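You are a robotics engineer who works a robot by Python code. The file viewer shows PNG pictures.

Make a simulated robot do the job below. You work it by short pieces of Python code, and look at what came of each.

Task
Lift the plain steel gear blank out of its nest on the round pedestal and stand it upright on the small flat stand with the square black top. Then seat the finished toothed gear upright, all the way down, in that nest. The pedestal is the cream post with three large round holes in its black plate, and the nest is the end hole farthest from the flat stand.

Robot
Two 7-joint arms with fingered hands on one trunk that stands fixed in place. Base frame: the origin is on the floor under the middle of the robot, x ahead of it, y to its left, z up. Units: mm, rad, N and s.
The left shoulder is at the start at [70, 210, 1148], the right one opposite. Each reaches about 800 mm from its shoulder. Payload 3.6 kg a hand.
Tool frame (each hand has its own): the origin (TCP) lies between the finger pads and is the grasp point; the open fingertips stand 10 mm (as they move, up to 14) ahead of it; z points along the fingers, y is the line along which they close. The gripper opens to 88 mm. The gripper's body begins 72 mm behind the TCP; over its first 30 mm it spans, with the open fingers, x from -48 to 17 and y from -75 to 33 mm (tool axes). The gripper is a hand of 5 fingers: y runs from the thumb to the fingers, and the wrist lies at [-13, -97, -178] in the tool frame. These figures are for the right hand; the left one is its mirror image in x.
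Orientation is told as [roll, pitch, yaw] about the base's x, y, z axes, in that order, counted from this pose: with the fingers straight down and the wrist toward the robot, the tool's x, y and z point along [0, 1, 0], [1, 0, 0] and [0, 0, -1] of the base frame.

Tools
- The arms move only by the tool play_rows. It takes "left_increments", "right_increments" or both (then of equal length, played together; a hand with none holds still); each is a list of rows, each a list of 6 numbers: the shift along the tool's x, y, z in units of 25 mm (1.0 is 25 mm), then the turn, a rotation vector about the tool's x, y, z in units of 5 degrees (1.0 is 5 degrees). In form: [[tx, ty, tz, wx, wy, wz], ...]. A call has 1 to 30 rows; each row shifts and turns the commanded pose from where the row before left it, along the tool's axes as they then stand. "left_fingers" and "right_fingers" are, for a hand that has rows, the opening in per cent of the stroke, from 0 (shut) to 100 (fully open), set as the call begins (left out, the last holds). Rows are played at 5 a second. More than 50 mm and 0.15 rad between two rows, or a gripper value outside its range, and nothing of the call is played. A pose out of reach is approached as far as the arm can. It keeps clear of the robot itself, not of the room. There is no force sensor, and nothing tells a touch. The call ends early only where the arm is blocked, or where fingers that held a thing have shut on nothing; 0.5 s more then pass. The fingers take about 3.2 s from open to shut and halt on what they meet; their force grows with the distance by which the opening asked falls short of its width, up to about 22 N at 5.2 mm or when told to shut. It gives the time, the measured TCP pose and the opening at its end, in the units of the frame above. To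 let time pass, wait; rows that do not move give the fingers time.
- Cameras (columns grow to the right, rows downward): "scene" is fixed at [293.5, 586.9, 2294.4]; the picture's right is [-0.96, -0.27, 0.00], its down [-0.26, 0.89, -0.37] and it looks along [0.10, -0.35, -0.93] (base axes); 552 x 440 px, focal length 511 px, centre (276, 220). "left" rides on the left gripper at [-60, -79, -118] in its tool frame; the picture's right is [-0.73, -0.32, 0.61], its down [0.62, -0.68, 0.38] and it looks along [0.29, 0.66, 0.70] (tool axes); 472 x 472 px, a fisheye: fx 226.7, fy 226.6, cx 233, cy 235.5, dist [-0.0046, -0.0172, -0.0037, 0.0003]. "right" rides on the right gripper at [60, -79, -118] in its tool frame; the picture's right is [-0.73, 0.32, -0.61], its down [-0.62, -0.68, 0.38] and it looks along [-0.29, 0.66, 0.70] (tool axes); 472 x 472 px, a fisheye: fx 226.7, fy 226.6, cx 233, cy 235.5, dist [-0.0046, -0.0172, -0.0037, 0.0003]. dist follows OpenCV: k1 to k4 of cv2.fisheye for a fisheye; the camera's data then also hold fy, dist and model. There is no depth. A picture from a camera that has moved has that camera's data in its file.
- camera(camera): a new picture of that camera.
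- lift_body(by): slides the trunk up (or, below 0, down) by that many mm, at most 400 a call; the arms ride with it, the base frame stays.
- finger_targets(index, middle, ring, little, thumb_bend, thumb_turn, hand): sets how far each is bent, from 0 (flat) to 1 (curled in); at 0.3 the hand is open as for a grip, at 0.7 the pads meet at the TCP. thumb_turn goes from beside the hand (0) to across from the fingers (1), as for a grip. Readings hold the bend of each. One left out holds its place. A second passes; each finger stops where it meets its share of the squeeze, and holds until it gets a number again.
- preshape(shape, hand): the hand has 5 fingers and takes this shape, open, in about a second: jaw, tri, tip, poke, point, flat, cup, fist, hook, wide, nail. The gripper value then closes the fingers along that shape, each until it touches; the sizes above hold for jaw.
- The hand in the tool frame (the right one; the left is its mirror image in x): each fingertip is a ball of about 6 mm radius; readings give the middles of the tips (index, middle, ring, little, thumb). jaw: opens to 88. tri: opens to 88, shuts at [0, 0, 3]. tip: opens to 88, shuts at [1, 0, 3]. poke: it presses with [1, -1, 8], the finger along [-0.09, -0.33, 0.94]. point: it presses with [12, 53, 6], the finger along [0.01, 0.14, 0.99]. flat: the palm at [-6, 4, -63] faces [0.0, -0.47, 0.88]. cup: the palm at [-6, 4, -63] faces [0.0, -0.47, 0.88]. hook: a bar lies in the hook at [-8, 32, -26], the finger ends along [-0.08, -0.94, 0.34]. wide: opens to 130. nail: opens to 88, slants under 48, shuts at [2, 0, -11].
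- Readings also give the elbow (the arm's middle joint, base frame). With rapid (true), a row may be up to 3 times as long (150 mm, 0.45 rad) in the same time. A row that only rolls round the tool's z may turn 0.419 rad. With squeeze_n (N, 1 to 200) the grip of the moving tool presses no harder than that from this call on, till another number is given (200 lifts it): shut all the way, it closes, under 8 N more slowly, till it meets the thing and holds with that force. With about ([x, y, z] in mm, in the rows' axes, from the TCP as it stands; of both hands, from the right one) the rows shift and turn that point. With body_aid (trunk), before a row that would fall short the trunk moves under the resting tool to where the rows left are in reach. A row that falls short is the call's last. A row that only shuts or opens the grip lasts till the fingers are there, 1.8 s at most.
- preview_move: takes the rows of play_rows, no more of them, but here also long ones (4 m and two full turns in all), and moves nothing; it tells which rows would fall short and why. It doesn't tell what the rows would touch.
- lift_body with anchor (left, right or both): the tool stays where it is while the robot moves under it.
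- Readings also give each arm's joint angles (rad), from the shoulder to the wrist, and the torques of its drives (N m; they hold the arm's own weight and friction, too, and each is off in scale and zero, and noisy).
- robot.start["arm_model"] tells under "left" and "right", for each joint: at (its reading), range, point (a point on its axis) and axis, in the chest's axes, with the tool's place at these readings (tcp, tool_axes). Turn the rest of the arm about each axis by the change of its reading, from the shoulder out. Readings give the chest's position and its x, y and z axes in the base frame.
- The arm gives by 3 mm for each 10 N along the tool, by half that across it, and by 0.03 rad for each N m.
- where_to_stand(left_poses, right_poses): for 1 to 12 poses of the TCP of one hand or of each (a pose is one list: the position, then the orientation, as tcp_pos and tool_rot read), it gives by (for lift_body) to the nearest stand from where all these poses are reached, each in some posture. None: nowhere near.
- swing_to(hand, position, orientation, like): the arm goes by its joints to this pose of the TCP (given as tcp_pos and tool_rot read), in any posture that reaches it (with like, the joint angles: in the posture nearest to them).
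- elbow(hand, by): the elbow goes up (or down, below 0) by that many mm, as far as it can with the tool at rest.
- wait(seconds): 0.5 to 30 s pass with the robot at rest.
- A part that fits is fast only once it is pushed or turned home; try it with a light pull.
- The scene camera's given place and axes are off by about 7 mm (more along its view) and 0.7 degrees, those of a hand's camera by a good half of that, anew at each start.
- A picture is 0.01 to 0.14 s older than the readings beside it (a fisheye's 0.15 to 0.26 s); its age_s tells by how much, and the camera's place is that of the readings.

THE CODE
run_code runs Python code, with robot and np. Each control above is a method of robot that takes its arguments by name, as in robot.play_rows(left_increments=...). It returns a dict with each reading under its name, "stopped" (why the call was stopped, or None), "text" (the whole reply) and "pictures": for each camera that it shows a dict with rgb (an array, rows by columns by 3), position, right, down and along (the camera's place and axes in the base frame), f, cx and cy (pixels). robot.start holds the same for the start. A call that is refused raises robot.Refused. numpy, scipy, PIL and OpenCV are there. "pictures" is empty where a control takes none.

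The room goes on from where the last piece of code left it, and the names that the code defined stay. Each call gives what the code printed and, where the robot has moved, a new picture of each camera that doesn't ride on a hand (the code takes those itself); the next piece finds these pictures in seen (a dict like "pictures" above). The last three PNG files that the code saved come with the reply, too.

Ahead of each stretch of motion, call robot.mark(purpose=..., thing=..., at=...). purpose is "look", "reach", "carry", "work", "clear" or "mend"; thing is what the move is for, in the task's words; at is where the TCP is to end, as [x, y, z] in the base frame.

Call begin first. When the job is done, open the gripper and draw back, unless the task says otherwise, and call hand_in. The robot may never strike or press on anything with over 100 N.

Request:
begin()

```text
The code runs in /workdir/runs/start0.
time_s: 0.0
left_tcp_pos: [336.9, 457.9, 1185.7]
left_tool_rot: [0.0, -0.001, 0.0]
left_width: 87.9
left_shape: jaw
left_bend: [0.3, 0.3, 0.3, 0.3, 0.3, 0.97]
left_fingertips: [[-5.0, 49.9, 1.9], [9.8, 49.7, 2.8], [22.6, 49.8, -0.3], [36.7, 47.4, -15.6], [-0.3, -49.7, 1.2]]
left_joint angles: [0.824, 2.239, -0.476, 1.977, 2.133, -1.134, 0.054]
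left_joint torques: [0.28, 7.62, 5.42, -2.92, -0.07, 0.49, -0.03]
left_elbow: [-44.9, 458.5, 1287.4]
right_tcp_pos: [472.1, 45.9, 1201.6]
right_tool_rot: [-0.003, 0.0, 0.001]
right_width: 87.5
right_shape: jaw
right_bend: [0.3, 0.3, 0.3, 0.3, 0.3, 0.97]
right_fingertips: [[5.0, 48.4, 2.6], [-8.3, 50.0, 3.3], [-23.2, 49.3, 0.9], [-36.1, 48.4, -16.2], [0.0, -50.5, 1.1]]
right_joint angles: [2.386, 0.215, -1.759, 1.632, -1.414, 1.41, -1.751]
right_joint torques: [6.96, 2.01, 3.04, -2.77, -0.54, -0.19, -0.05]
right_elbow: [282.5, -248.8, 1366.8]
trunk travel left (down, up): [-683.0, 257.0]
chest position: [2.5, 1.3, 1147.6]
chest axes: [[1.0, 0.0, -0.0015], [0.0, 1.0, -0.0016], [0.0015, 0.0016, 1.0]]
at 0 s; pictures: scene
```

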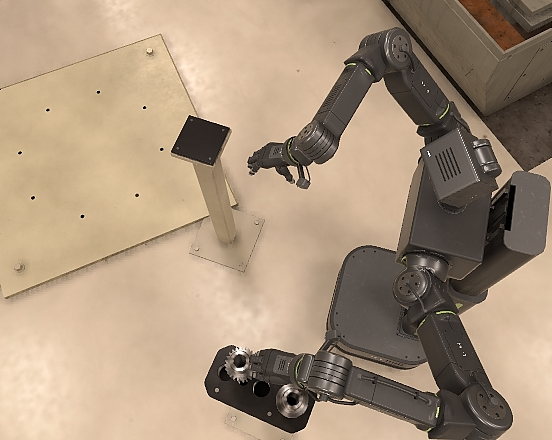

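```python
from PIL import Image
import json
print(robot.start.keys())
print(robot.start['arm_model'])
P={}
for c in ['scene','left','right']:
    r=robot.camera(camera=c)
    p=r['pictures'][c]; P[c]=p
    print(c,{k:v for k,v in p.items() if k!='rgb'})
    im=Image.fromarray(p['rgb'])
    im.resize((im.width*2,im.height*2),Image.LANCZOS).save(f'{c}0.png')
print(r['text'])
```

```text
dict_keys(['stopped', 'text', 'time_s', 'left_tcp_pos', 'left_tool_rot', 'left_width', 'left_shape', 'left_bend', 'left_fingertips', 'left_joint angles', 'left_joint torques', 'left_elbow', 'right_tcp_pos', 'right_tool_rot', 'right_width', 'right_shape', 'right_bend', 'right_fingertips', 'right_joint angles', 'right_joint torques', 'right_elbow', 'trunk travel left (down, up)', 'chest position', 'chest axes', 'pictures', 'arm_model'])
{'left': {'at': [0.82449, 2.23996, -0.47717, 1.97781, 2.13227, -1.13429, 0.05376], 'range': [[-1.15192, 2.96706], [-0.40143, 2.56563], [-2.56563, 2.56563], [0.03491, 2.51327], [-2.86234, 2.86234], [-1.41372, 1.41372], [-3.00197, 3.00197]], 'point': [[68.2, 140.6, 0.5], [68.2, 208.5, 0.6], [26.3, 280.6, 39.4], [-46.5, 457.2, 141.9], [42.4, 476.8, 177.3], [235.8, 467.1, 218.7], [269.0, 467.1, 174.9]], 'axis': [[0.0, -1.0, -0.0016], [0.6778, -0.0012, 0.7352], [0.4561, -0.7837, -0.4217], [0.201, 0.5523, -0.809], [-0.9767, 0.0492, -0.209], [-0.043, -0.9985, -0.0343], [-0.6036, -0.0014, 0.7973]], 'slides': [False, False, False, False, False, False, False], 'tcp': [333.0, 454.8, 41.1], 'tool_axes': [[0.0001, 1.0, 0.0019], [1.0, -0.0001, 0.0023], [0.0023, 0.0019, -1.0]]}, 'right': {'at': [2.38587, 0.21415, -1.75947, 1.63223, -1.41372, 1.41005, -1.75126], 'range': [[-1.15192, 2.96706], [-0.40143, 2.56563], [-2.56563, 2.56563], [0.03491, 2.51327], [-2.86234, 2.86234],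 [-1.41372, 1.41372], [-3.00197, 3.00197]], 'point': [[68.2, -144.2, 0.0], [68.2, -212.1, -0.1], [129.8, -231.8, 65.4], [281.6, -249.7, 219.0], [323.7, -163.7, 238.0], [370.9, 28.6, 234.3], [404.1, 28.7, 190.5]], 'axis': [[0.0, -1.0, -0.0016], [0.7288, 0.0011, -0.6847], [0.6691, -0.2136, 0.7118], [-0.6886, 0.1822, 0.7019], [0.238, 0.9711, -0.0186], [-0.7843, 0.1808, -0.5935], [0.6037, 0.0016, -0.7972]], 'slides': [False, False, False, False, False, False, False], 'tcp': [468.2, 41.6, 56.8], 'tool_axes': [[0.0001, 1.0, 0.0021], [1.0, -0.0001, 0.0023], [0.0023, 0.0021, -1.0]]}}
scene {'position': array([ 293.5,  586.9, 2294.4]), 'right': array([-0.9616, -0.2744,  0.    ]), 'down': array([-0.2553,  0.8945, -0.3671]), 'along': array([ 0.1008, -0.353 , -0.9302]), 'f': 511.3, 'cx': 276.0, 'cy': 220.0, 'age_s': 0.067}
left {'position': array([ 256.7,  400.7, 1303.9]), 'right': array([-0.3245, -0.7264, -0.6058]), 'down': array([-0.6813,  0.6238, -0.3829]), 'along': array([ 0.656 ,  0.2886, -0.6973]), 'f': 226.7, 'cx': 233.0, 'cy': 235.5, 'fy': 226.6, 'dist': array([-0.0046, -0.0172, -0.0037,  0.0003]), 'model': 'fisheye', 'age_s': 0.185}
right {'position': array([ 393. ,  104.7, 1320.4]), 'right': array([ 0.3242, -0.7257,  0.6069]), 'down': array([-0.683 , -0.6234, -0.3806]), 'along': array([ 0.6545, -0.2911, -0.6977]), 'f': 226.7, 'cx': 233.0, 'cy': 235.5, 'fy': 226.6, 'dist': array([-0.0046, -0.0172, -0.0037,  0.0003]), 'model': 'fisheye', 'age_s': 0.19}
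taken
at 0 s; pictures: scene0.png, left0.png, right0.png
```

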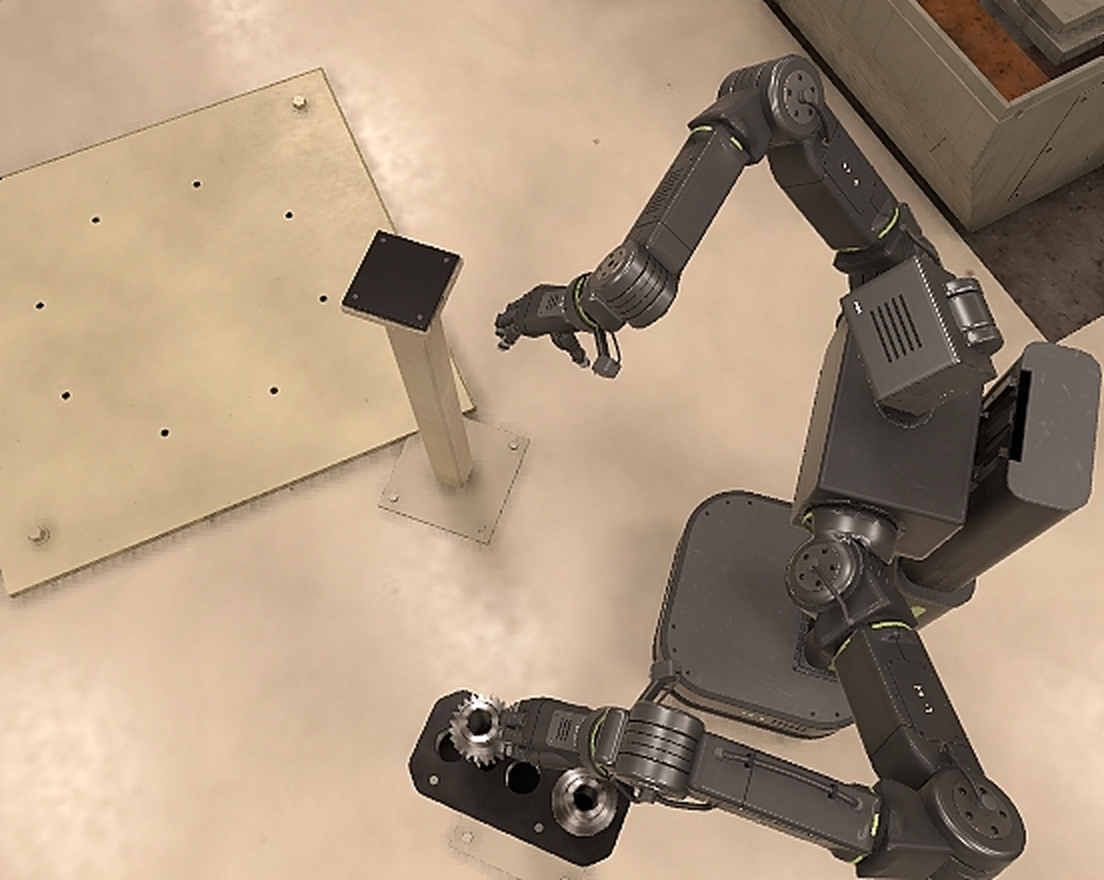

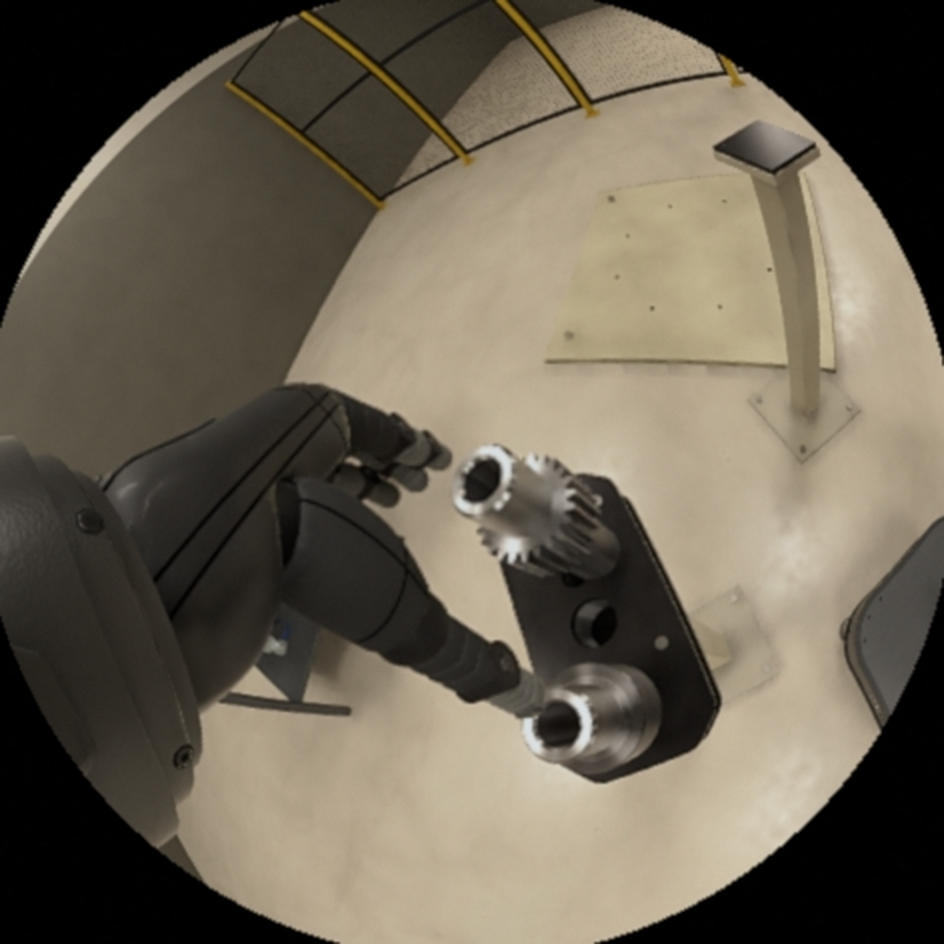

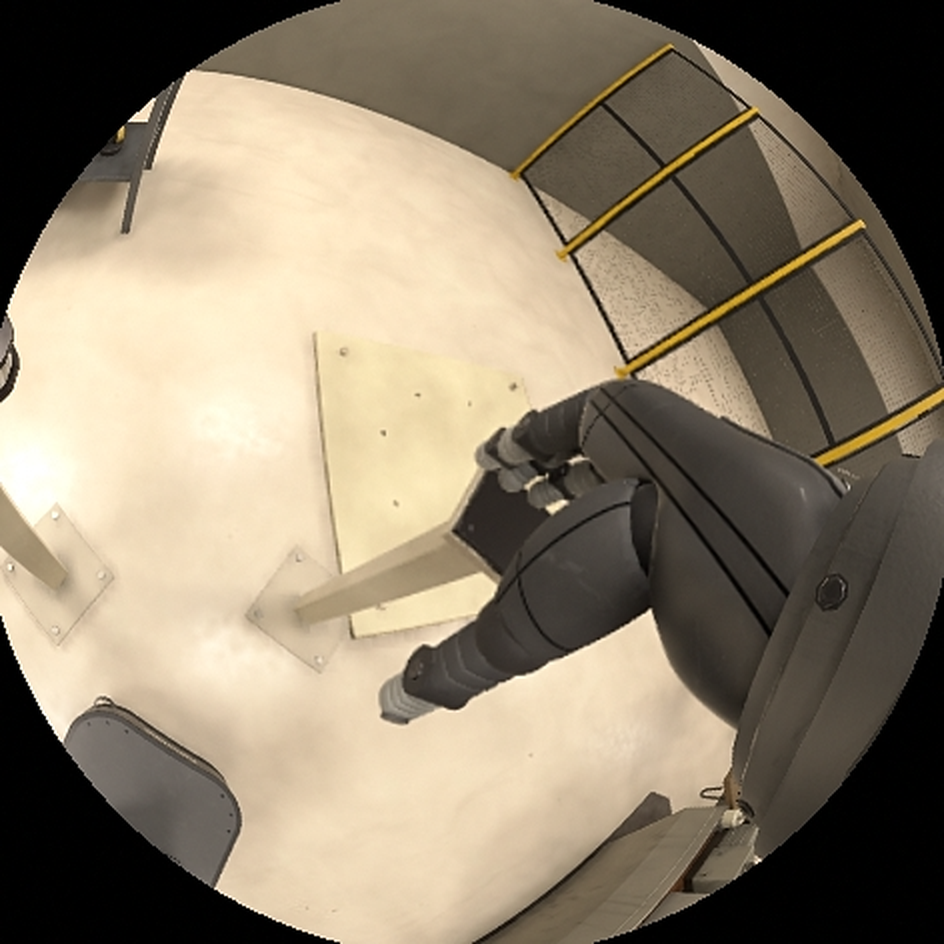

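```python
from PIL import ImageDraw
def crop(p,box,s,name,grid=10,gamma=1.0):
    a=p['rgb']
    if gamma!=1: a=(255*(a/255.)**gamma).astype(np.uint8)
    im=Image.fromarray(a).crop(box)
    im=im.resize((im.width*s,im.height*s),Image.BICUBIC)
    d=ImageDraw.Draw(im)
    for x in range((box[0]//grid+1)*grid,box[2],grid):
        X=(x-box[0]+.5)*s; d.line([X,0,X,8],fill=(255,0,0)); d.text((X+2,8),str(x),fill=(255,0,0))
    for y in range((box[1]//grid+1)*grid,box[3],grid):
        Y=(y-box[1]+.5)*s; d.line([0,Y,8,Y],fill=(255,0,0)); d.text((10,Y-5),str(y),fill=(255,0,0))
    if name: im.save(name)
    return im
crop(P['scene'],(195,330,325,440),8,'a.png',gamma=.7)
crop(P['left'],(215,210,375,400),6,'b.png',gamma=.7)
crop(P['scene'],(160,105,240,180),10,'c.png',gamma=.7)
```

```text
at 0 s; pictures: a.png, b.png, c.png
```

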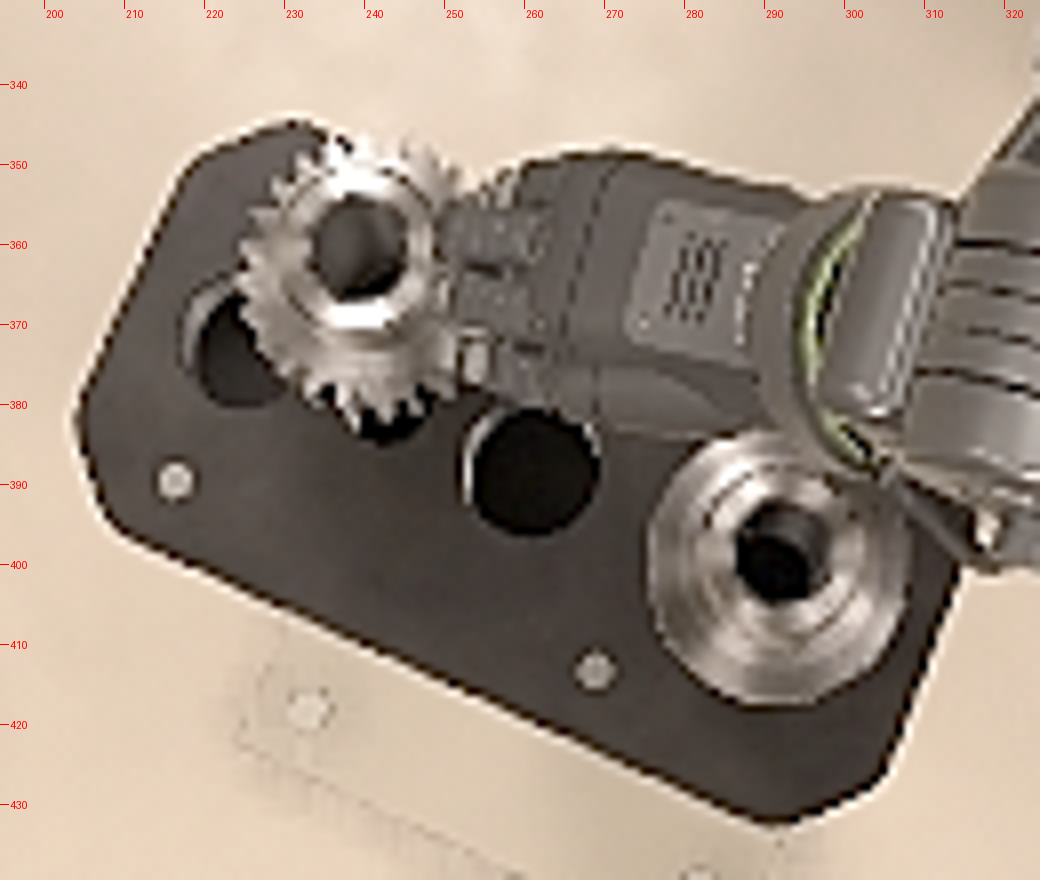

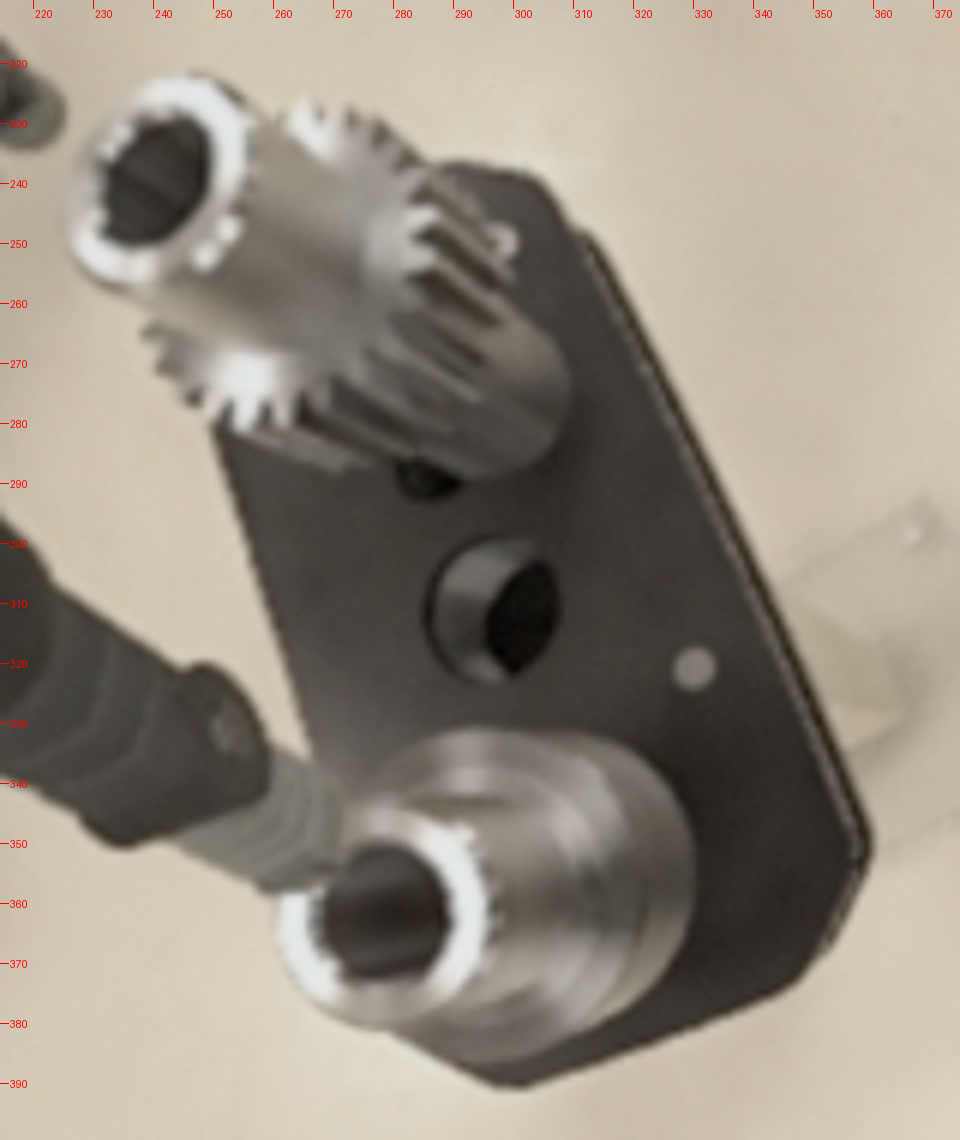

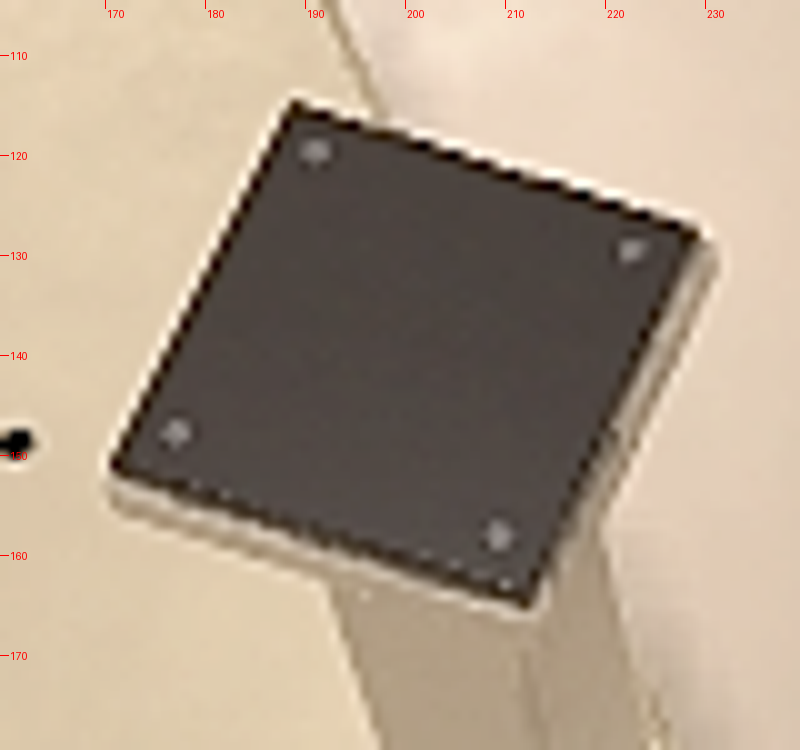

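```python
import cv2
from scipy.spatial.transform import Rotation as Rot
from scipy.optimize import least_squares
np.set_printoptions(precision=2,suppress=True,linewidth=150)
def camR(p):
    M=np.array([p['right'],p['down'],p['along']]).T
    u,s,vt=np.linalg.svd(M); return u@vt
def ray(p,uv):
    u,v=uv
    x=(u-p['cx'])/p['f']; y=(v-p['cy'])/p.get('fy',p['f'])
    if p.get('model')=='fisheye':
        td=np.hypot(x,y); k=p['dist']; t=td
        for i in range(20):
            t=td/(1+k[0]*t**2+k[1]*t**4+k[2]*t**6+k[3]*t**8)
        d=np.array([np.sin(t)*x/td,np.sin(t)*y/td,np.cos(t)])
    else:
        d=np.array([x,y,1.]); d/=np.linalg.norm(d)
    return np.array(p['position'],float),camR(p)@d
def proj(p,X):
    X=np.atleast_2d(X); c=(X-p['position'])@camR(p)
    if p.get('model')=='fisheye':
        r=np.hypot(c[:,0],c[:,1]); t=np.arctan2(r,c[:,2]); k=p['dist']
        td=t*(1+k[0]*t**2+k[1]*t**4+k[2]*t**6+k[3]*t**8)
        return np.c_[p['cx']+p['f']*td*c[:,0]/r,p['cy']+p['fy']*td*c[:,1]/r]
    return np.c_[p['cx']+p['f']*c[:,0]/c[:,2],p['cy']+p['f']*c[:,1]/c[:,2]]
def tri(*obs):
    A=np.zeros((3,3));b=np.zeros(3);rs=[]
    for p,uv in obs:
        o,d=ray(p,uv);M=np.eye(3)-np.outer(d,d);A+=M;b+=M@o;rs.append((o,M))
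    X=np.linalg.solve(A,b)
    return X,[round(float(np.linalg.norm(M@(X-o))),1) for o,M in rs]
def onz(p,uv,z):
    o,d=ray(p,uv); return o+d*(z-o[2])/d[2]
S,L,R_=P['scene'],P['left'],P['right']
print('gear top',tri((S,(239.3,360.3)),(L,(240.7,239.2))))
print('blank top',tri((S,(292,398.5)),(L,(278.7,361.5))))
print('mid hole',tri((S,(260.8,388.3)),(L,(296.6,311.3))))
print('small hole',tri((S,(242.5,380)),(L,(286,288))))
crop(L,(345,50,420,105),12,'a.png',gamma=.8)
crop(R_,(205,215,300,300),10,'b.png',gamma=.7)
crop(L,(260,75,440,245),6,'c.png',gamma=1.2)
```

```text
gear top (array([ 412.24,  478.37, 1119.38]), [9.7, 9.7])
blank top (array([ 281.85,  525.89, 1048.83]), [10.5, 10.5])
mid hole (array([361.38, 514.37, 935.07]), [11.8, 11.8])
small hole (array([408.6 , 508.46, 943.81]), [9.8, 9.8])
at 0 s; pictures: a.png, b.png, c.png
```

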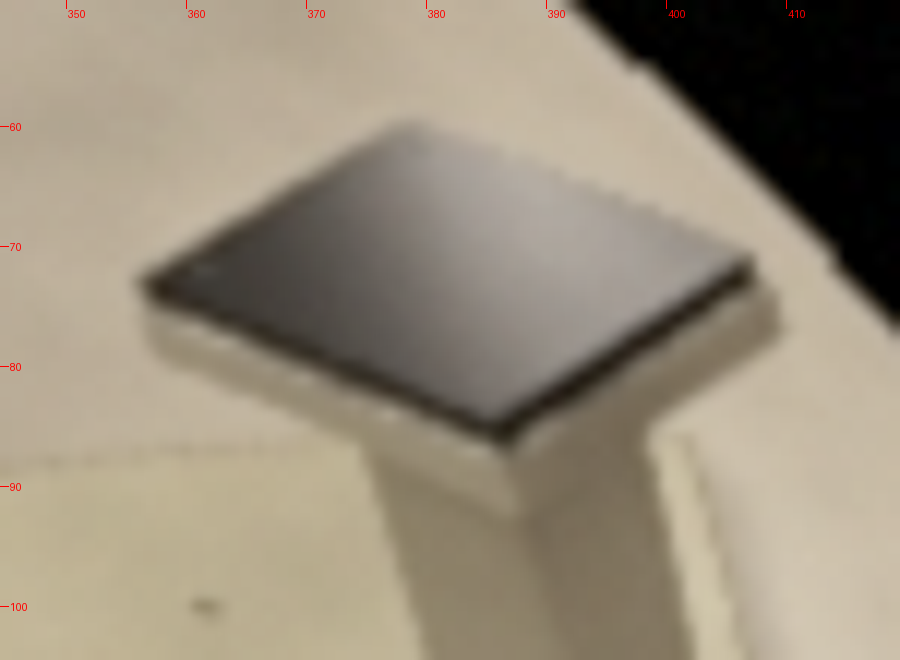

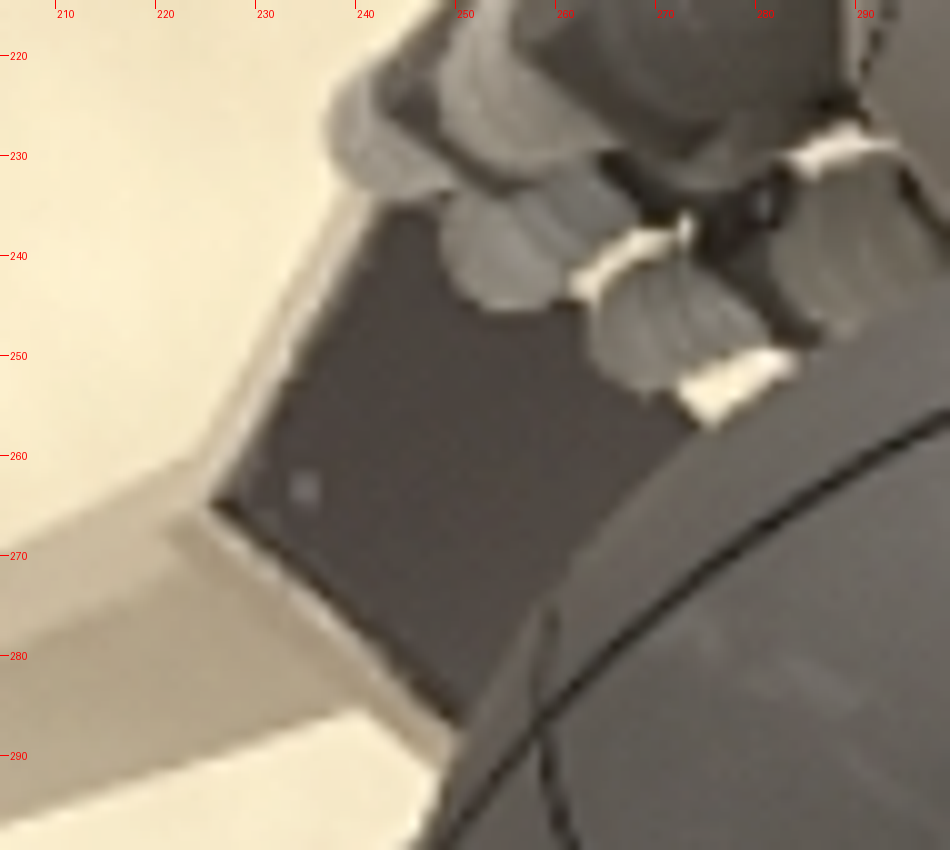

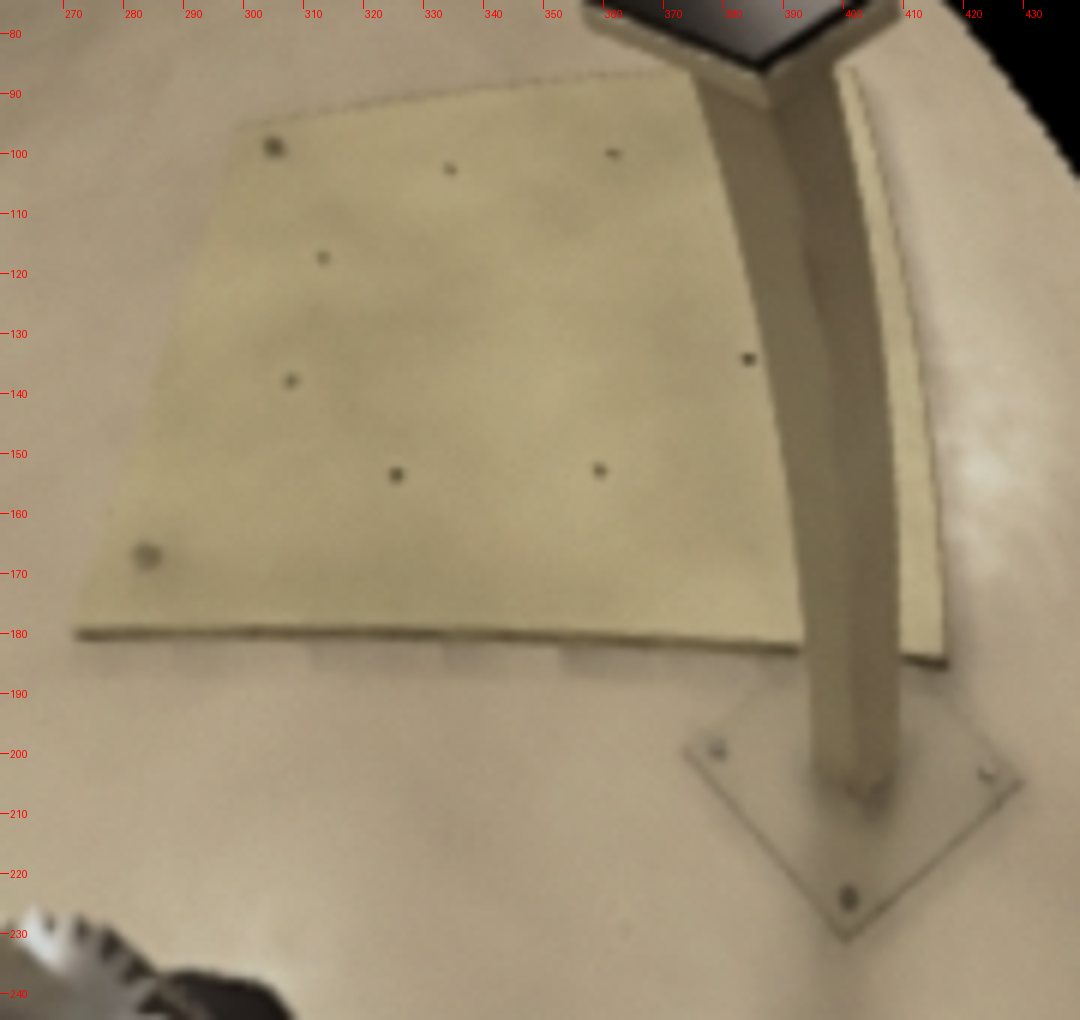

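```python
crop(R_,(110,155,280,345),6,'a.png',gamma=1.8)
crop(R_,(0,150,100,350),5,'b.png',gamma=1.8)
im=crop(L,(150,190,290,370),6,None,gamma=.6)
def toolR(rpy):
    return Rot.from_euler('xyz',rpy).as_matrix()@np.array([[0,1,0],[1,0,0],[0,0,-1.]]).T
st=robot.start
tips=np.array(st['left_fingertips'])@toolR(st['left_tool_rot']).T+st['left_tcp_pos']
uv=proj(L,tips);print(uv)
d=ImageDraw.Draw(im)
for (u,v),t in zip(uv,tips):
    r=6/np.linalg.norm(t-L['position'])*226.7*6
    X=(u-150+.5)*6;Y=(v-190+.5)*6
    d.ellipse([X-r,Y-r,X+r,Y+r],outline=(0,255,0))
im.save('c.png')
```

```text
[[223.9  223.07]
 [212.01 235.01]
 [199.06 242.96]
 [175.34 248.74]
 [269.68 340.33]]
at 0 s; pictures: a.png, b.png, c.png
```

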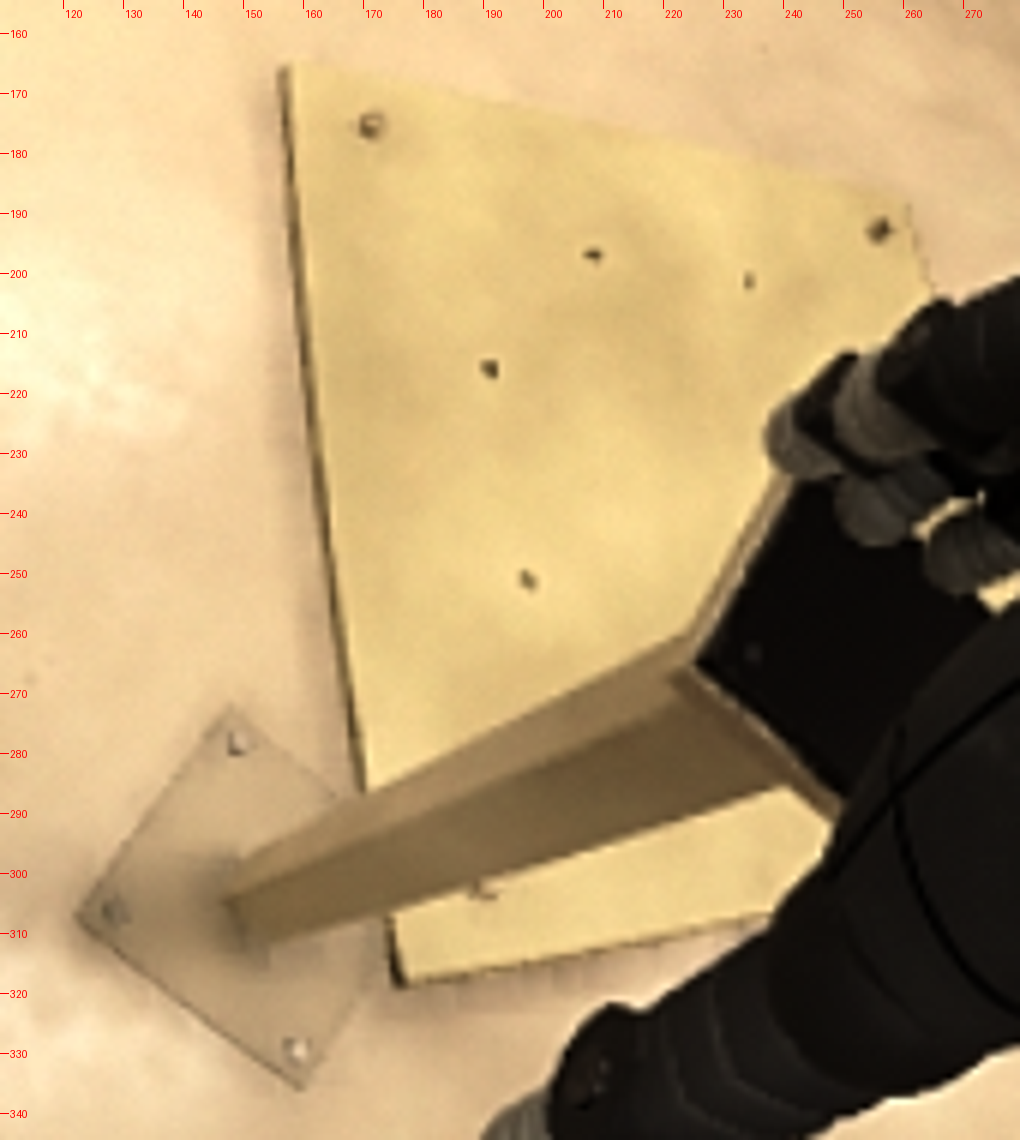

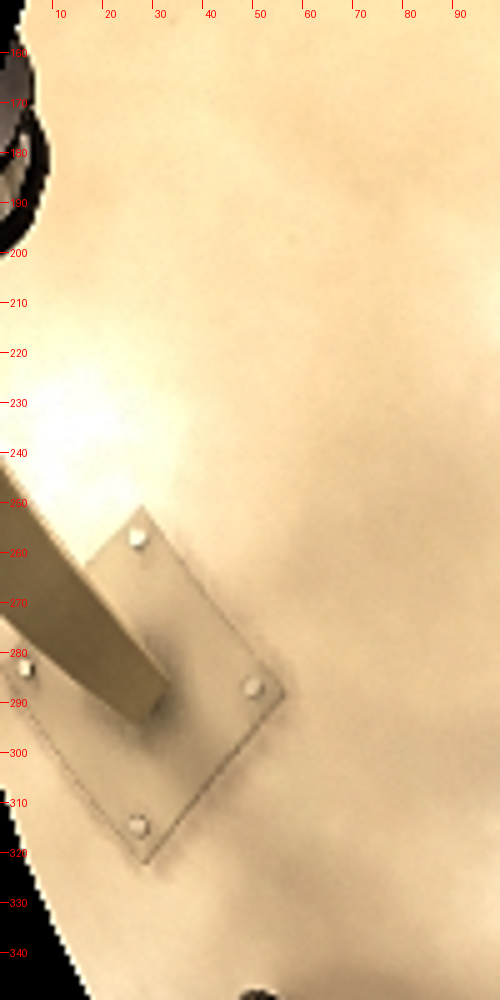

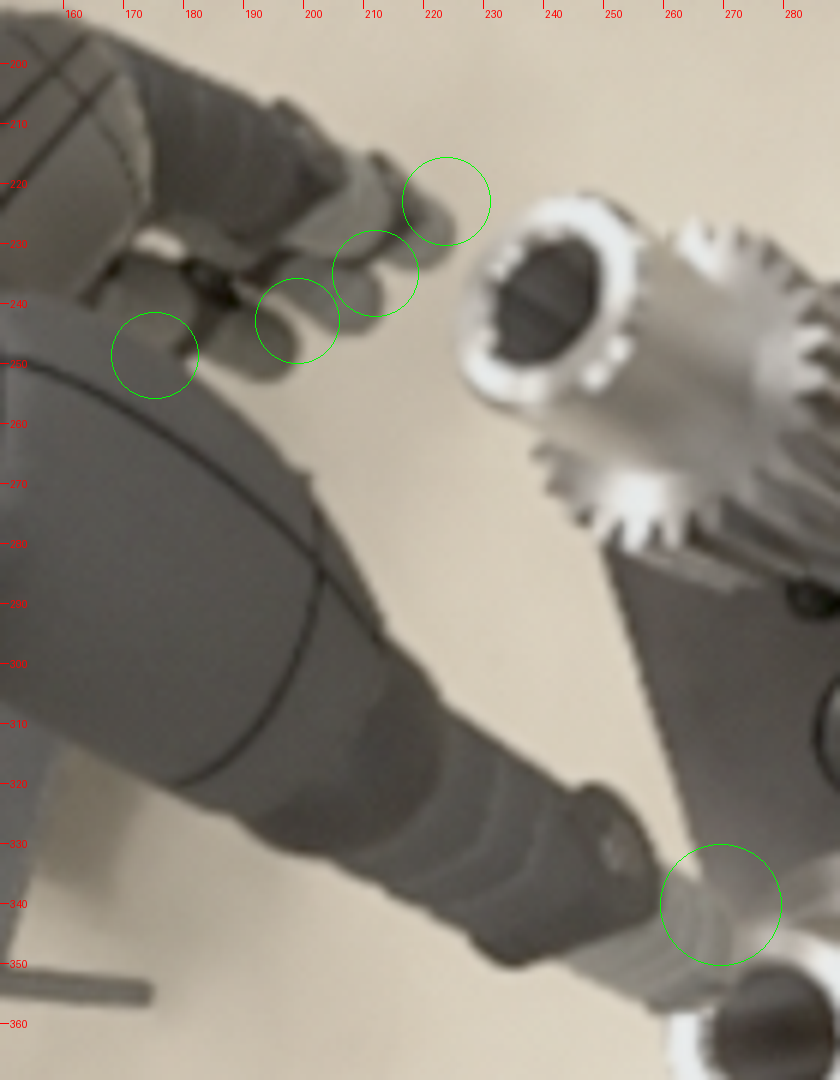

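```python
def blob(p,uv,r=3,dark=True):
    g=p['rgb'].astype(float).mean(2)
    u,v=uv
    for it in range(3):
        x0,y0=int(round(u)),int(round(v))
        w=g[y0-r:y0+r+1,x0-r:x0+r+1]
        bg=np.median(np.r_[w[0],w[-1],w[:,0],w[:,-1]])
        m=(bg-w) if dark else (w-bg)
        m=np.clip(m-0.2*m.max(),0,None)
        yy,xx=np.mgrid[y0-r:y0+r+1,x0-r:x0+r+1]
        u,v=(m*xx).sum()/m.sum(),(m*yy).sum()/m.sum()
    return (round(u,2),round(v,2))
def circ(im,box,s,u,v,r,col=(0,255,0)):
    d=ImageDraw.Draw(im);X=(u-box[0]+.5)*s;Y=(v-box[1]+.5)*s
    d.ellipse([X-r*s,Y-r*s,X+r*s,Y+r*s],outline=col)
b=(175,210,235,260);im1=crop(L,b,10,None,gamma=.6)
for u,v in [(218.2,227.3),(206.2,238.3),(192.3,246.2)]: circ(im1,b,10,u,v,7.2)
b=(235,320,295,370);im2=crop(L,b,10,None,gamma=.6); circ(im2,b,10,261.5,348,10.1)
b=(230,210,290,260);im3=crop(R_,b,10,None,gamma=.6)
for u,v in [(244.2,227.3),(255.5,238.3),(270,246.5)]: circ(im3,b,10,u,v,7.2)
b=(175,320,235,370);im4=crop(R_,b,10,None,gamma=.6); circ(im4,b,10,199,350,10.1)
W=Image.new('RGB',(1200,1000));W.paste(im1,(0,0));W.paste(im2,(600,0));W.paste(im3,(0,500));W.paste(im4,(600,500));W.save('a.png')
tips=np.array(st['right_fingertips'])@toolR(st['right_tool_rot']).T+st['right_tcp_pos']
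print(proj(R_,tips)); print(proj(S,tips))
crop(S,(180,130,320,280),7,'b.png')
crop(S,(0,230,80,310),7,'c.png')
```

```text
[[241.21 226.44]
 [252.64 235.6 ]
 [266.49 245.96]
 [291.12 248.83]
 [197.08 343.98]]
[[246.44 163.83]
 [247.44 159.09]
 [249.46 153.44]
 [251.04 145.51]
 [286.6  171.82]]
at 0 s; pictures: a.png, b.png, c.png
```

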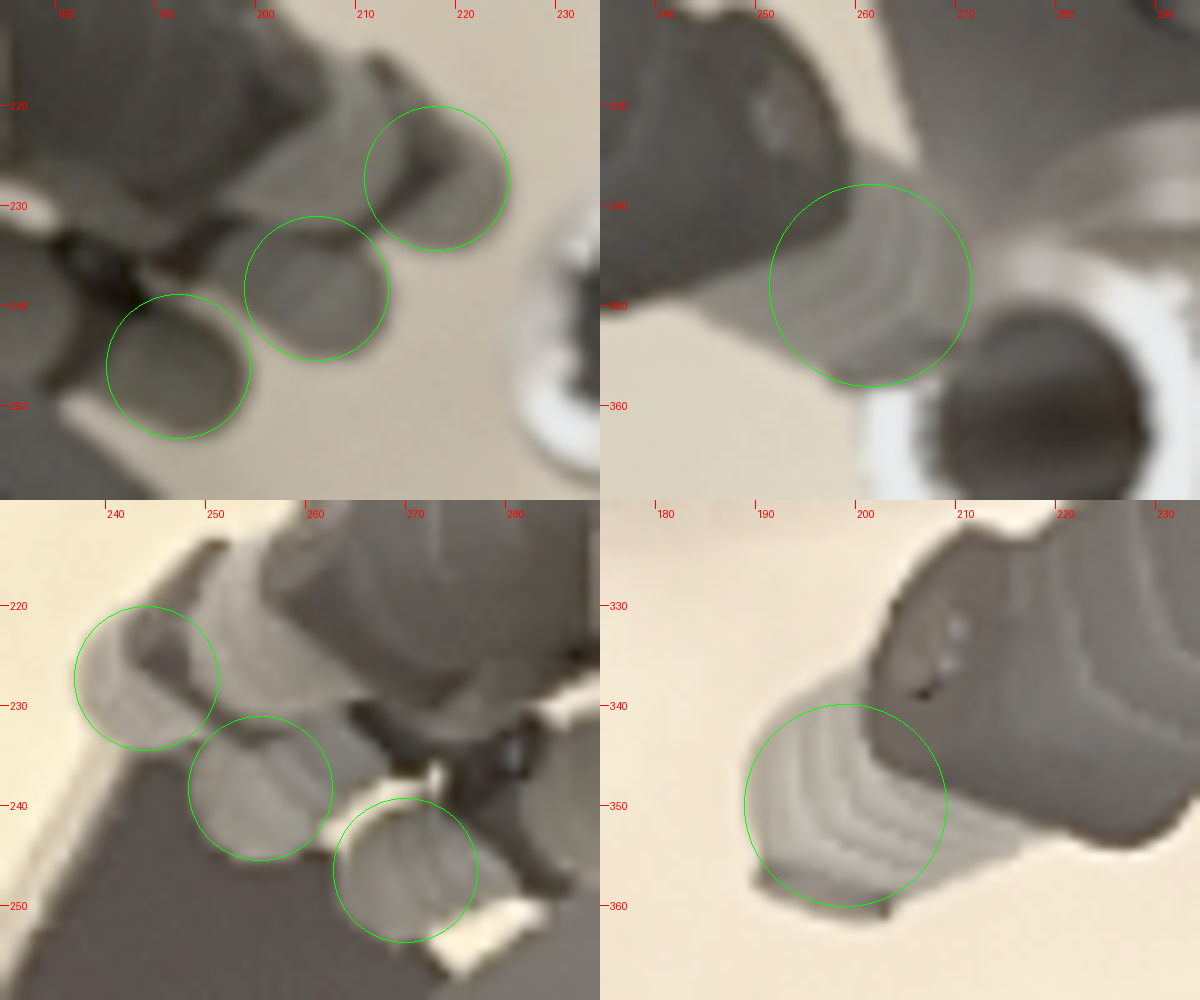

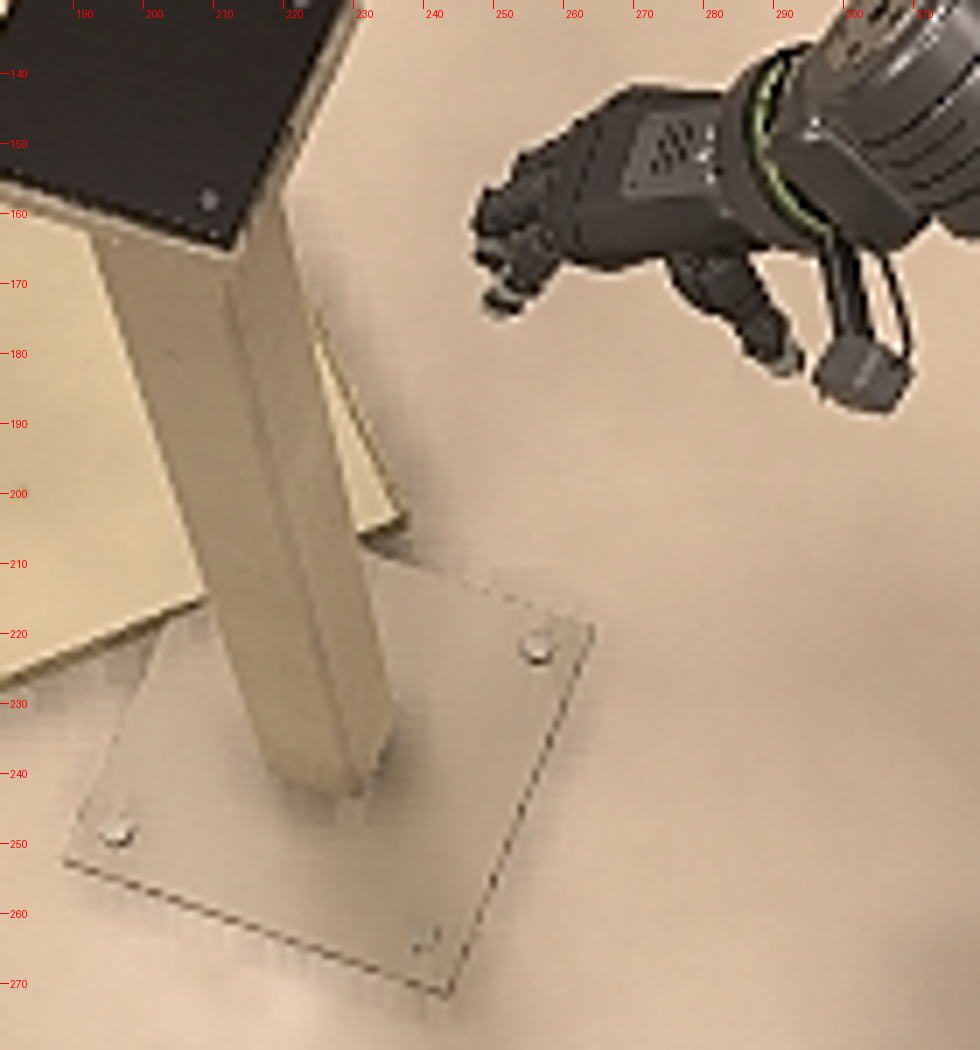

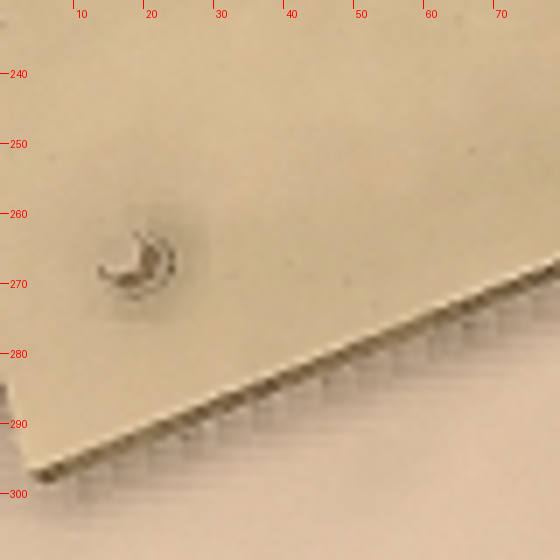

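```python
views={'S':('scene',S),'L0':('left',L),'R0':('right',R_)}
obs=[]  # (view, point, uv, sigma)
def add(pt,sig=0.5,**kw):
    for v,uv in kw.items(): obs.append((v,pt,np.array(uv,float),sig))
add('h1',.3,S=blob(S,(82,216)),L0=blob(L,(325.5,153.5)),R0=blob(R_,(191,216)))
add('h2',.3,S=blob(S,(137,195)),L0=blob(L,(359.5,153)),R0=blob(R_,(197.5,251)))
add('h3',.3,S=blob(S,(161,149)),L0=blob(L,(384,134),2))
add('h4',.3,S=blob(S,(33,197.5)),L0=blob(L,(308,138)),R0=blob(R_,(208,197)))
add('h5',.3,S=blob(S,(20,152.5)),L0=blob(L,(313,117.5)),R0=blob(R_,(234,201)))
add('h6',.3,S=blob(S,(48,110)),L0=blob(L,(334.5,102.5)))
add('h7',.3,S=blob(S,(98,92)),L0=blob(L,(361.5,100)))
add('b1',.8,S=(17.5,266.5),L0=(283.8,167),R0=(171.3,175.3))
add('b2',.8,L0=(305,99),R0=(256,192.7))
add('sb1',.6,S=(196.2,248.3),L0=(379,199.3),R0=(149,278.2))
add('sb2',.6,S=(256.3,222.2),L0=(424,203.3),R0=(159,329.5))
add('sb3',.8,S=(240.3,263.5),L0=(401,224),R0=(128.5,306.5))
add('sc3',.8,S=(243.5,272),L0=(400.3,231.3),R0=(121.8,307))
add('stA',.6,S=(212.3,164.7),L0=(386,85),R0=(226.3,264.3))
add('stB',.6,S=(170.2,151),L0=(356,72.7))
add('stC',.7,S=(188.5,114.3),L0=(378.3,59.2))
add('stD',.6,S=(229.7,127.5),L0=(407.3,70.7))
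add('stS',.4,S=(209.4,158),R0=(235,263.2))
add('gtop',.5,S=(239.3,360.3),L0=(240.7,239.2))
add('btop',.5,S=(292,398.5),L0=(278.7,361.5))
add('mid',.5,S=(260.8,388.3),L0=(296.6,311.3))
add('ps1',.3,L0=blob(L,(330,321),5,False))
add('pb1',.7,S=(233,418),R0=(5.5*1,283.3))
obs=[o for o in obs if o[1] not in('pb1','ps1')]
known={}
TIPS_R=np.array([[5,49.3,2.2],[-9,50,3],[-23,49.8,0.2],[-36,48,-16],[0,-50,1.1]]);TIPS_L=TIPS_R*[-1,1,1]
tl=TIPS_L@toolR(st['left_tool_rot']).T+st['left_tcp_pos']; tr=TIPS_R@toolR(st['right_tool_rot']).T+st['right_tcp_pos']
for i in range(5): known[f'tl{i}']=tl[i];known[f'tr{i}']=tr[i]
add('tl0',.8,L0=(218.2,227.3));add('tl1',.8,L0=(206.2,238.3));add('tl2',.8,L0=(192.3,246.2));add('tl4',1.5,L0=(261.5,347))
add('tr0',.8,R0=(244.2,227.3));add('tr1',.8,R0=(255.5,238.3));add('tr2',.8,R0=(270,246.5));add('tr4',1.5,R0=(199,349))
add('tr0',1.2,S=(251,172));add('tr4',1.2,S=(291.5,180.7))
def adj(p,e):
    q=dict(p);Rc=camR(p);Rn=Rc@Rot.from_rotvec(e[3:]).as_matrix()
    q['position']=np.array(p['position'])+Rc@e[:3];q['right'],q['down'],q['along']=Rn.T
    return q
PRI={'scene':np.r_[5,5,10,[.009]*3],'left':np.r_[3,3,4,[.006]*3],'right':np.r_[3,3,4,[.006]*3]}
samez=[['h1','h2','h3','h4','h5','h6','h7'],['stA','stB','stC','stD','stS']]
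def BA(verbose=True):
    names=sorted({o[1] for o in obs}-set(known))
    names=[n for n in names if sum(o[1]==n for o in obs)>1]
    ob=[o for o in obs if o[1] in names or o[1] in known]
    X0=[tri(*[(views[o[0]][1],o[2]) for o in ob if o[1]==n])[0] for n in names]
    cams=list(PRI);vs=[v for v in views if views[v][0]!='scene']
    def un(x):
        E={c:x[6*i:6*i+6]*PRI[c] for i,c in enumerate(cams)}
        V={v:x[18+6*i:24+6*i]*np.r_[[.4]*3,[.0015]*3] for i,v in enumerate(vs)}
        X=dict(zip(names,x[18+6*len(vs):].reshape(-1,3)));X.update(known)
        C={v:adj(views[v][1],E[views[v][0]]+V.get(v,0)) for v in views}
        return E,C,X
    def f(x):
        E,C,X=un(x);r=[x[:18+6*len(vs)]]
        for v in views:
            oo=[o for o in ob if o[0]==v]
            if oo: r.append(((proj(C[v],np.array([X[o[1]] for o in oo]))-np.array([o[2] for o in oo]))/np.array([o[3] for o in oo])[:,None]).ravel())
        for g in samez:
            z=np.array([X[n][2] for n in g if n in X]); r.append((z-z.mean())/.4)
        return np.concatenate(r)
    s=least_squares(f,np.r_[np.zeros(18+6*len(vs)),np.ravel(X0)],loss='soft_l1',f_scale=2)
    E,C,X=un(s.x);sd=np.sqrt(np.diag(np.linalg.inv(s.jac.T@s.jac)))[18+6*len(vs):].reshape(-1,3)
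    if verbose:
        print('cost',s.cost)
        for c in E: print(c,E[c][:3],np.degrees(E[c][3:]))
        for n,q in zip(names,sd): print(n,X[n],q,[(o[0],round(float(np.linalg.norm(proj(C[o[0]],X[n])[0]-o[2])),1)) for o in ob if o[1]==n])
        print([(o[1],o[0],(proj(C[o[0]],X[o[1]])[0]-o[2]).round(1)) for o in ob if o[1] in known])
    return E,C,X
E,C,X=BA()
```

```text
cost 9.546291531461682
scene [-2.63 -6.71  7.03] [ 0.66 -0.48  0.13]
left [ 4.39 -2.46  1.71] [ 0.12  0.18 -0.26]
right [-1.82 -1.99  3.81] [-0.16  0.08  0.02]
b1 [1644.86  249.76   50.26] [16.22  5.96 19.6 ] [('S', 0.2), ('L0', 0.2), ('R0', 0.5)]
b2 [2220.76 -450.34   61.8 ] [92.63 34.89 62.48] [('L0', 0.0), ('R0', 0.0)]
btop [ 291.47  510.82 1058.48] [1.38 2.12 4.25] [('S', 0.2), ('L0', 0.1)]
gtop [ 426.56  468.09 1108.35] [2.27 1.25 2.7 ] [('S', 0.1), ('L0', 0.0)]
h1 [1471.75  -66.63   35.47] [11.35  6.17 14.78] [('S', 0.1), ('L0', 0.1), ('R0', 0.1)]
h2 [1260.9  -242.14   35.47] [ 9.43  7.16 14.79] [('S', 0.0), ('L0', 0.0), ('R0', 0.1)]
h3 [1236.68 -515.56   35.46] [ 9.27  9.23 14.79] [('S', 0.0), ('L0', 0.1)]
h4 [1745.13  -91.08   35.47] [13.85  6.79 14.78] [('S', 0.1), ('L0', 0.1), ('R0', 0.1)]
h5 [1921.79 -303.01   35.47] [15.46  8.57 14.79] [('S', 0.1), ('L0', 0.0), ('R0', 0.2)]
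h6 [1897.45 -575.11   35.47] [15.07 10.55 14.79] [('S', 0.0), ('L0', 0.1)]
h7 [1686.34 -751.68   35.47] [13.17 11.64 14.79] [('S', 0.0), ('L0', 0.0)]
mid [373.15 501.69 928.89] [2.23 2.01 5.97] [('S', 0.1), ('L0', 0.1)]
sb1 [891.88 -64.21  24.78] [ 9.07  7.39 22.33] [('S', 0.1), ('L0', 0.1), ('R0', 0.1)]
sb2 [ 661.83 -273.74    9.61] [ 7.19 11.57 26.99] [('S', 0.1), ('L0', 0.1), ('R0', 0.1)]
sb3 [669.72 -48.    33.51] [ 7.69  8.53 28.1 ] [('S', 0.1), ('L0', 0.1), ('R0', 0.2)]
sc3 [647.08 -19.28  12.21] [ 7.46  8.23 28.77] [('S', 0.2), ('L0', 0.3), ('R0', 0.4)]
stA [706.14 -89.87 892.56] [3.32 2.9  4.3 ] [('S', 0.5), ('L0', 0.2), ('R0', 0.3)]
stB [ 849.73 -100.52  892.57] [4.3  3.62 4.3 ] [('S', 0.2), ('L0', 0.3)]
stC [ 840.86 -243.43  892.58] [4.38 4.54 4.31] [('S', 0.1), ('L0', 0.1)]
stD [ 697.51 -231.96  892.58] [3.52 4.18 4.3 ] [('S', 0.1), ('L0', 0.2)]
stS [ 724.33 -110.12  892.6 ] [3.28 2.83 4.3 ] [('S', 0.2), ('R0', 0.2)]
[('tl0', 'L0', array([-0.2, -0.2])), ('tl1', 'L0', array([ 0.2, -0.7])), ('tl2', 'L0', array([0.6, 0.6])), ('tl4', 'L0', array([-0.8, -0. ])), ('tr0', 'R0', array([-0.2, -0.1])), ('tr1', 'R0', array([ 0.3, -0.5])), ('tr2', 'R0', array([-0.4,  0.5])), ('tr4', 'R0', array([ 0.6, -0.3])), ('tr0', 'S', array([0.2, 0.2])), ('tr4', 'S', array([ 0.2, -0.5]))]
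at 0 s; pictures: none, as the robot has not moved
```

```python
def ring(c,r,z,n=72):
    a=np.linspace(0,2*np.pi,n+1);return np.c_[c[0]+r*np.cos(a),c[1]+r*np.sin(a),np.full(n+1,z)]
def over(p,box,s,curves,name,gamma=.7):
    im=crop(p,box,s,None,gamma=gamma);d=ImageDraw.Draw(im)
    cols=[(0,255,0),(0,200,255),(255,0,255),(255,255,0)]
    for i,cv in enumerate(curves):
        uv=(proj(p,cv)-box[:2]+.5)*s
        for q in uv: d.ellipse([q[0]-1,q[1]-1,q[0]+1,q[1]+1],fill=cols[i%4])
    if name: im.save(name)
    return im
g,b_,m=X['gtop'],X['btop'],X['mid']
cur=[ring(g,22.5,g[2]),ring(g,14,g[2]),ring(g,22.5,m[2]),ring(g,40,1040),ring(m,21,m[2]),ring(b_,22.5,b_[2]),ring(b_,14,b_[2]),ring(b_,40,990),ring(b_,40,950)]
over(C['L0'],(215,210,375,400),7,cur,'a.png')
over(C['S'],(195,330,325,440),8,cur,'b.png')
crop(L,(255,235,335,335),12,'c.png',gamma=.5)
```

```text
at 0 s; pictures: a.png, b.png, c.png
```

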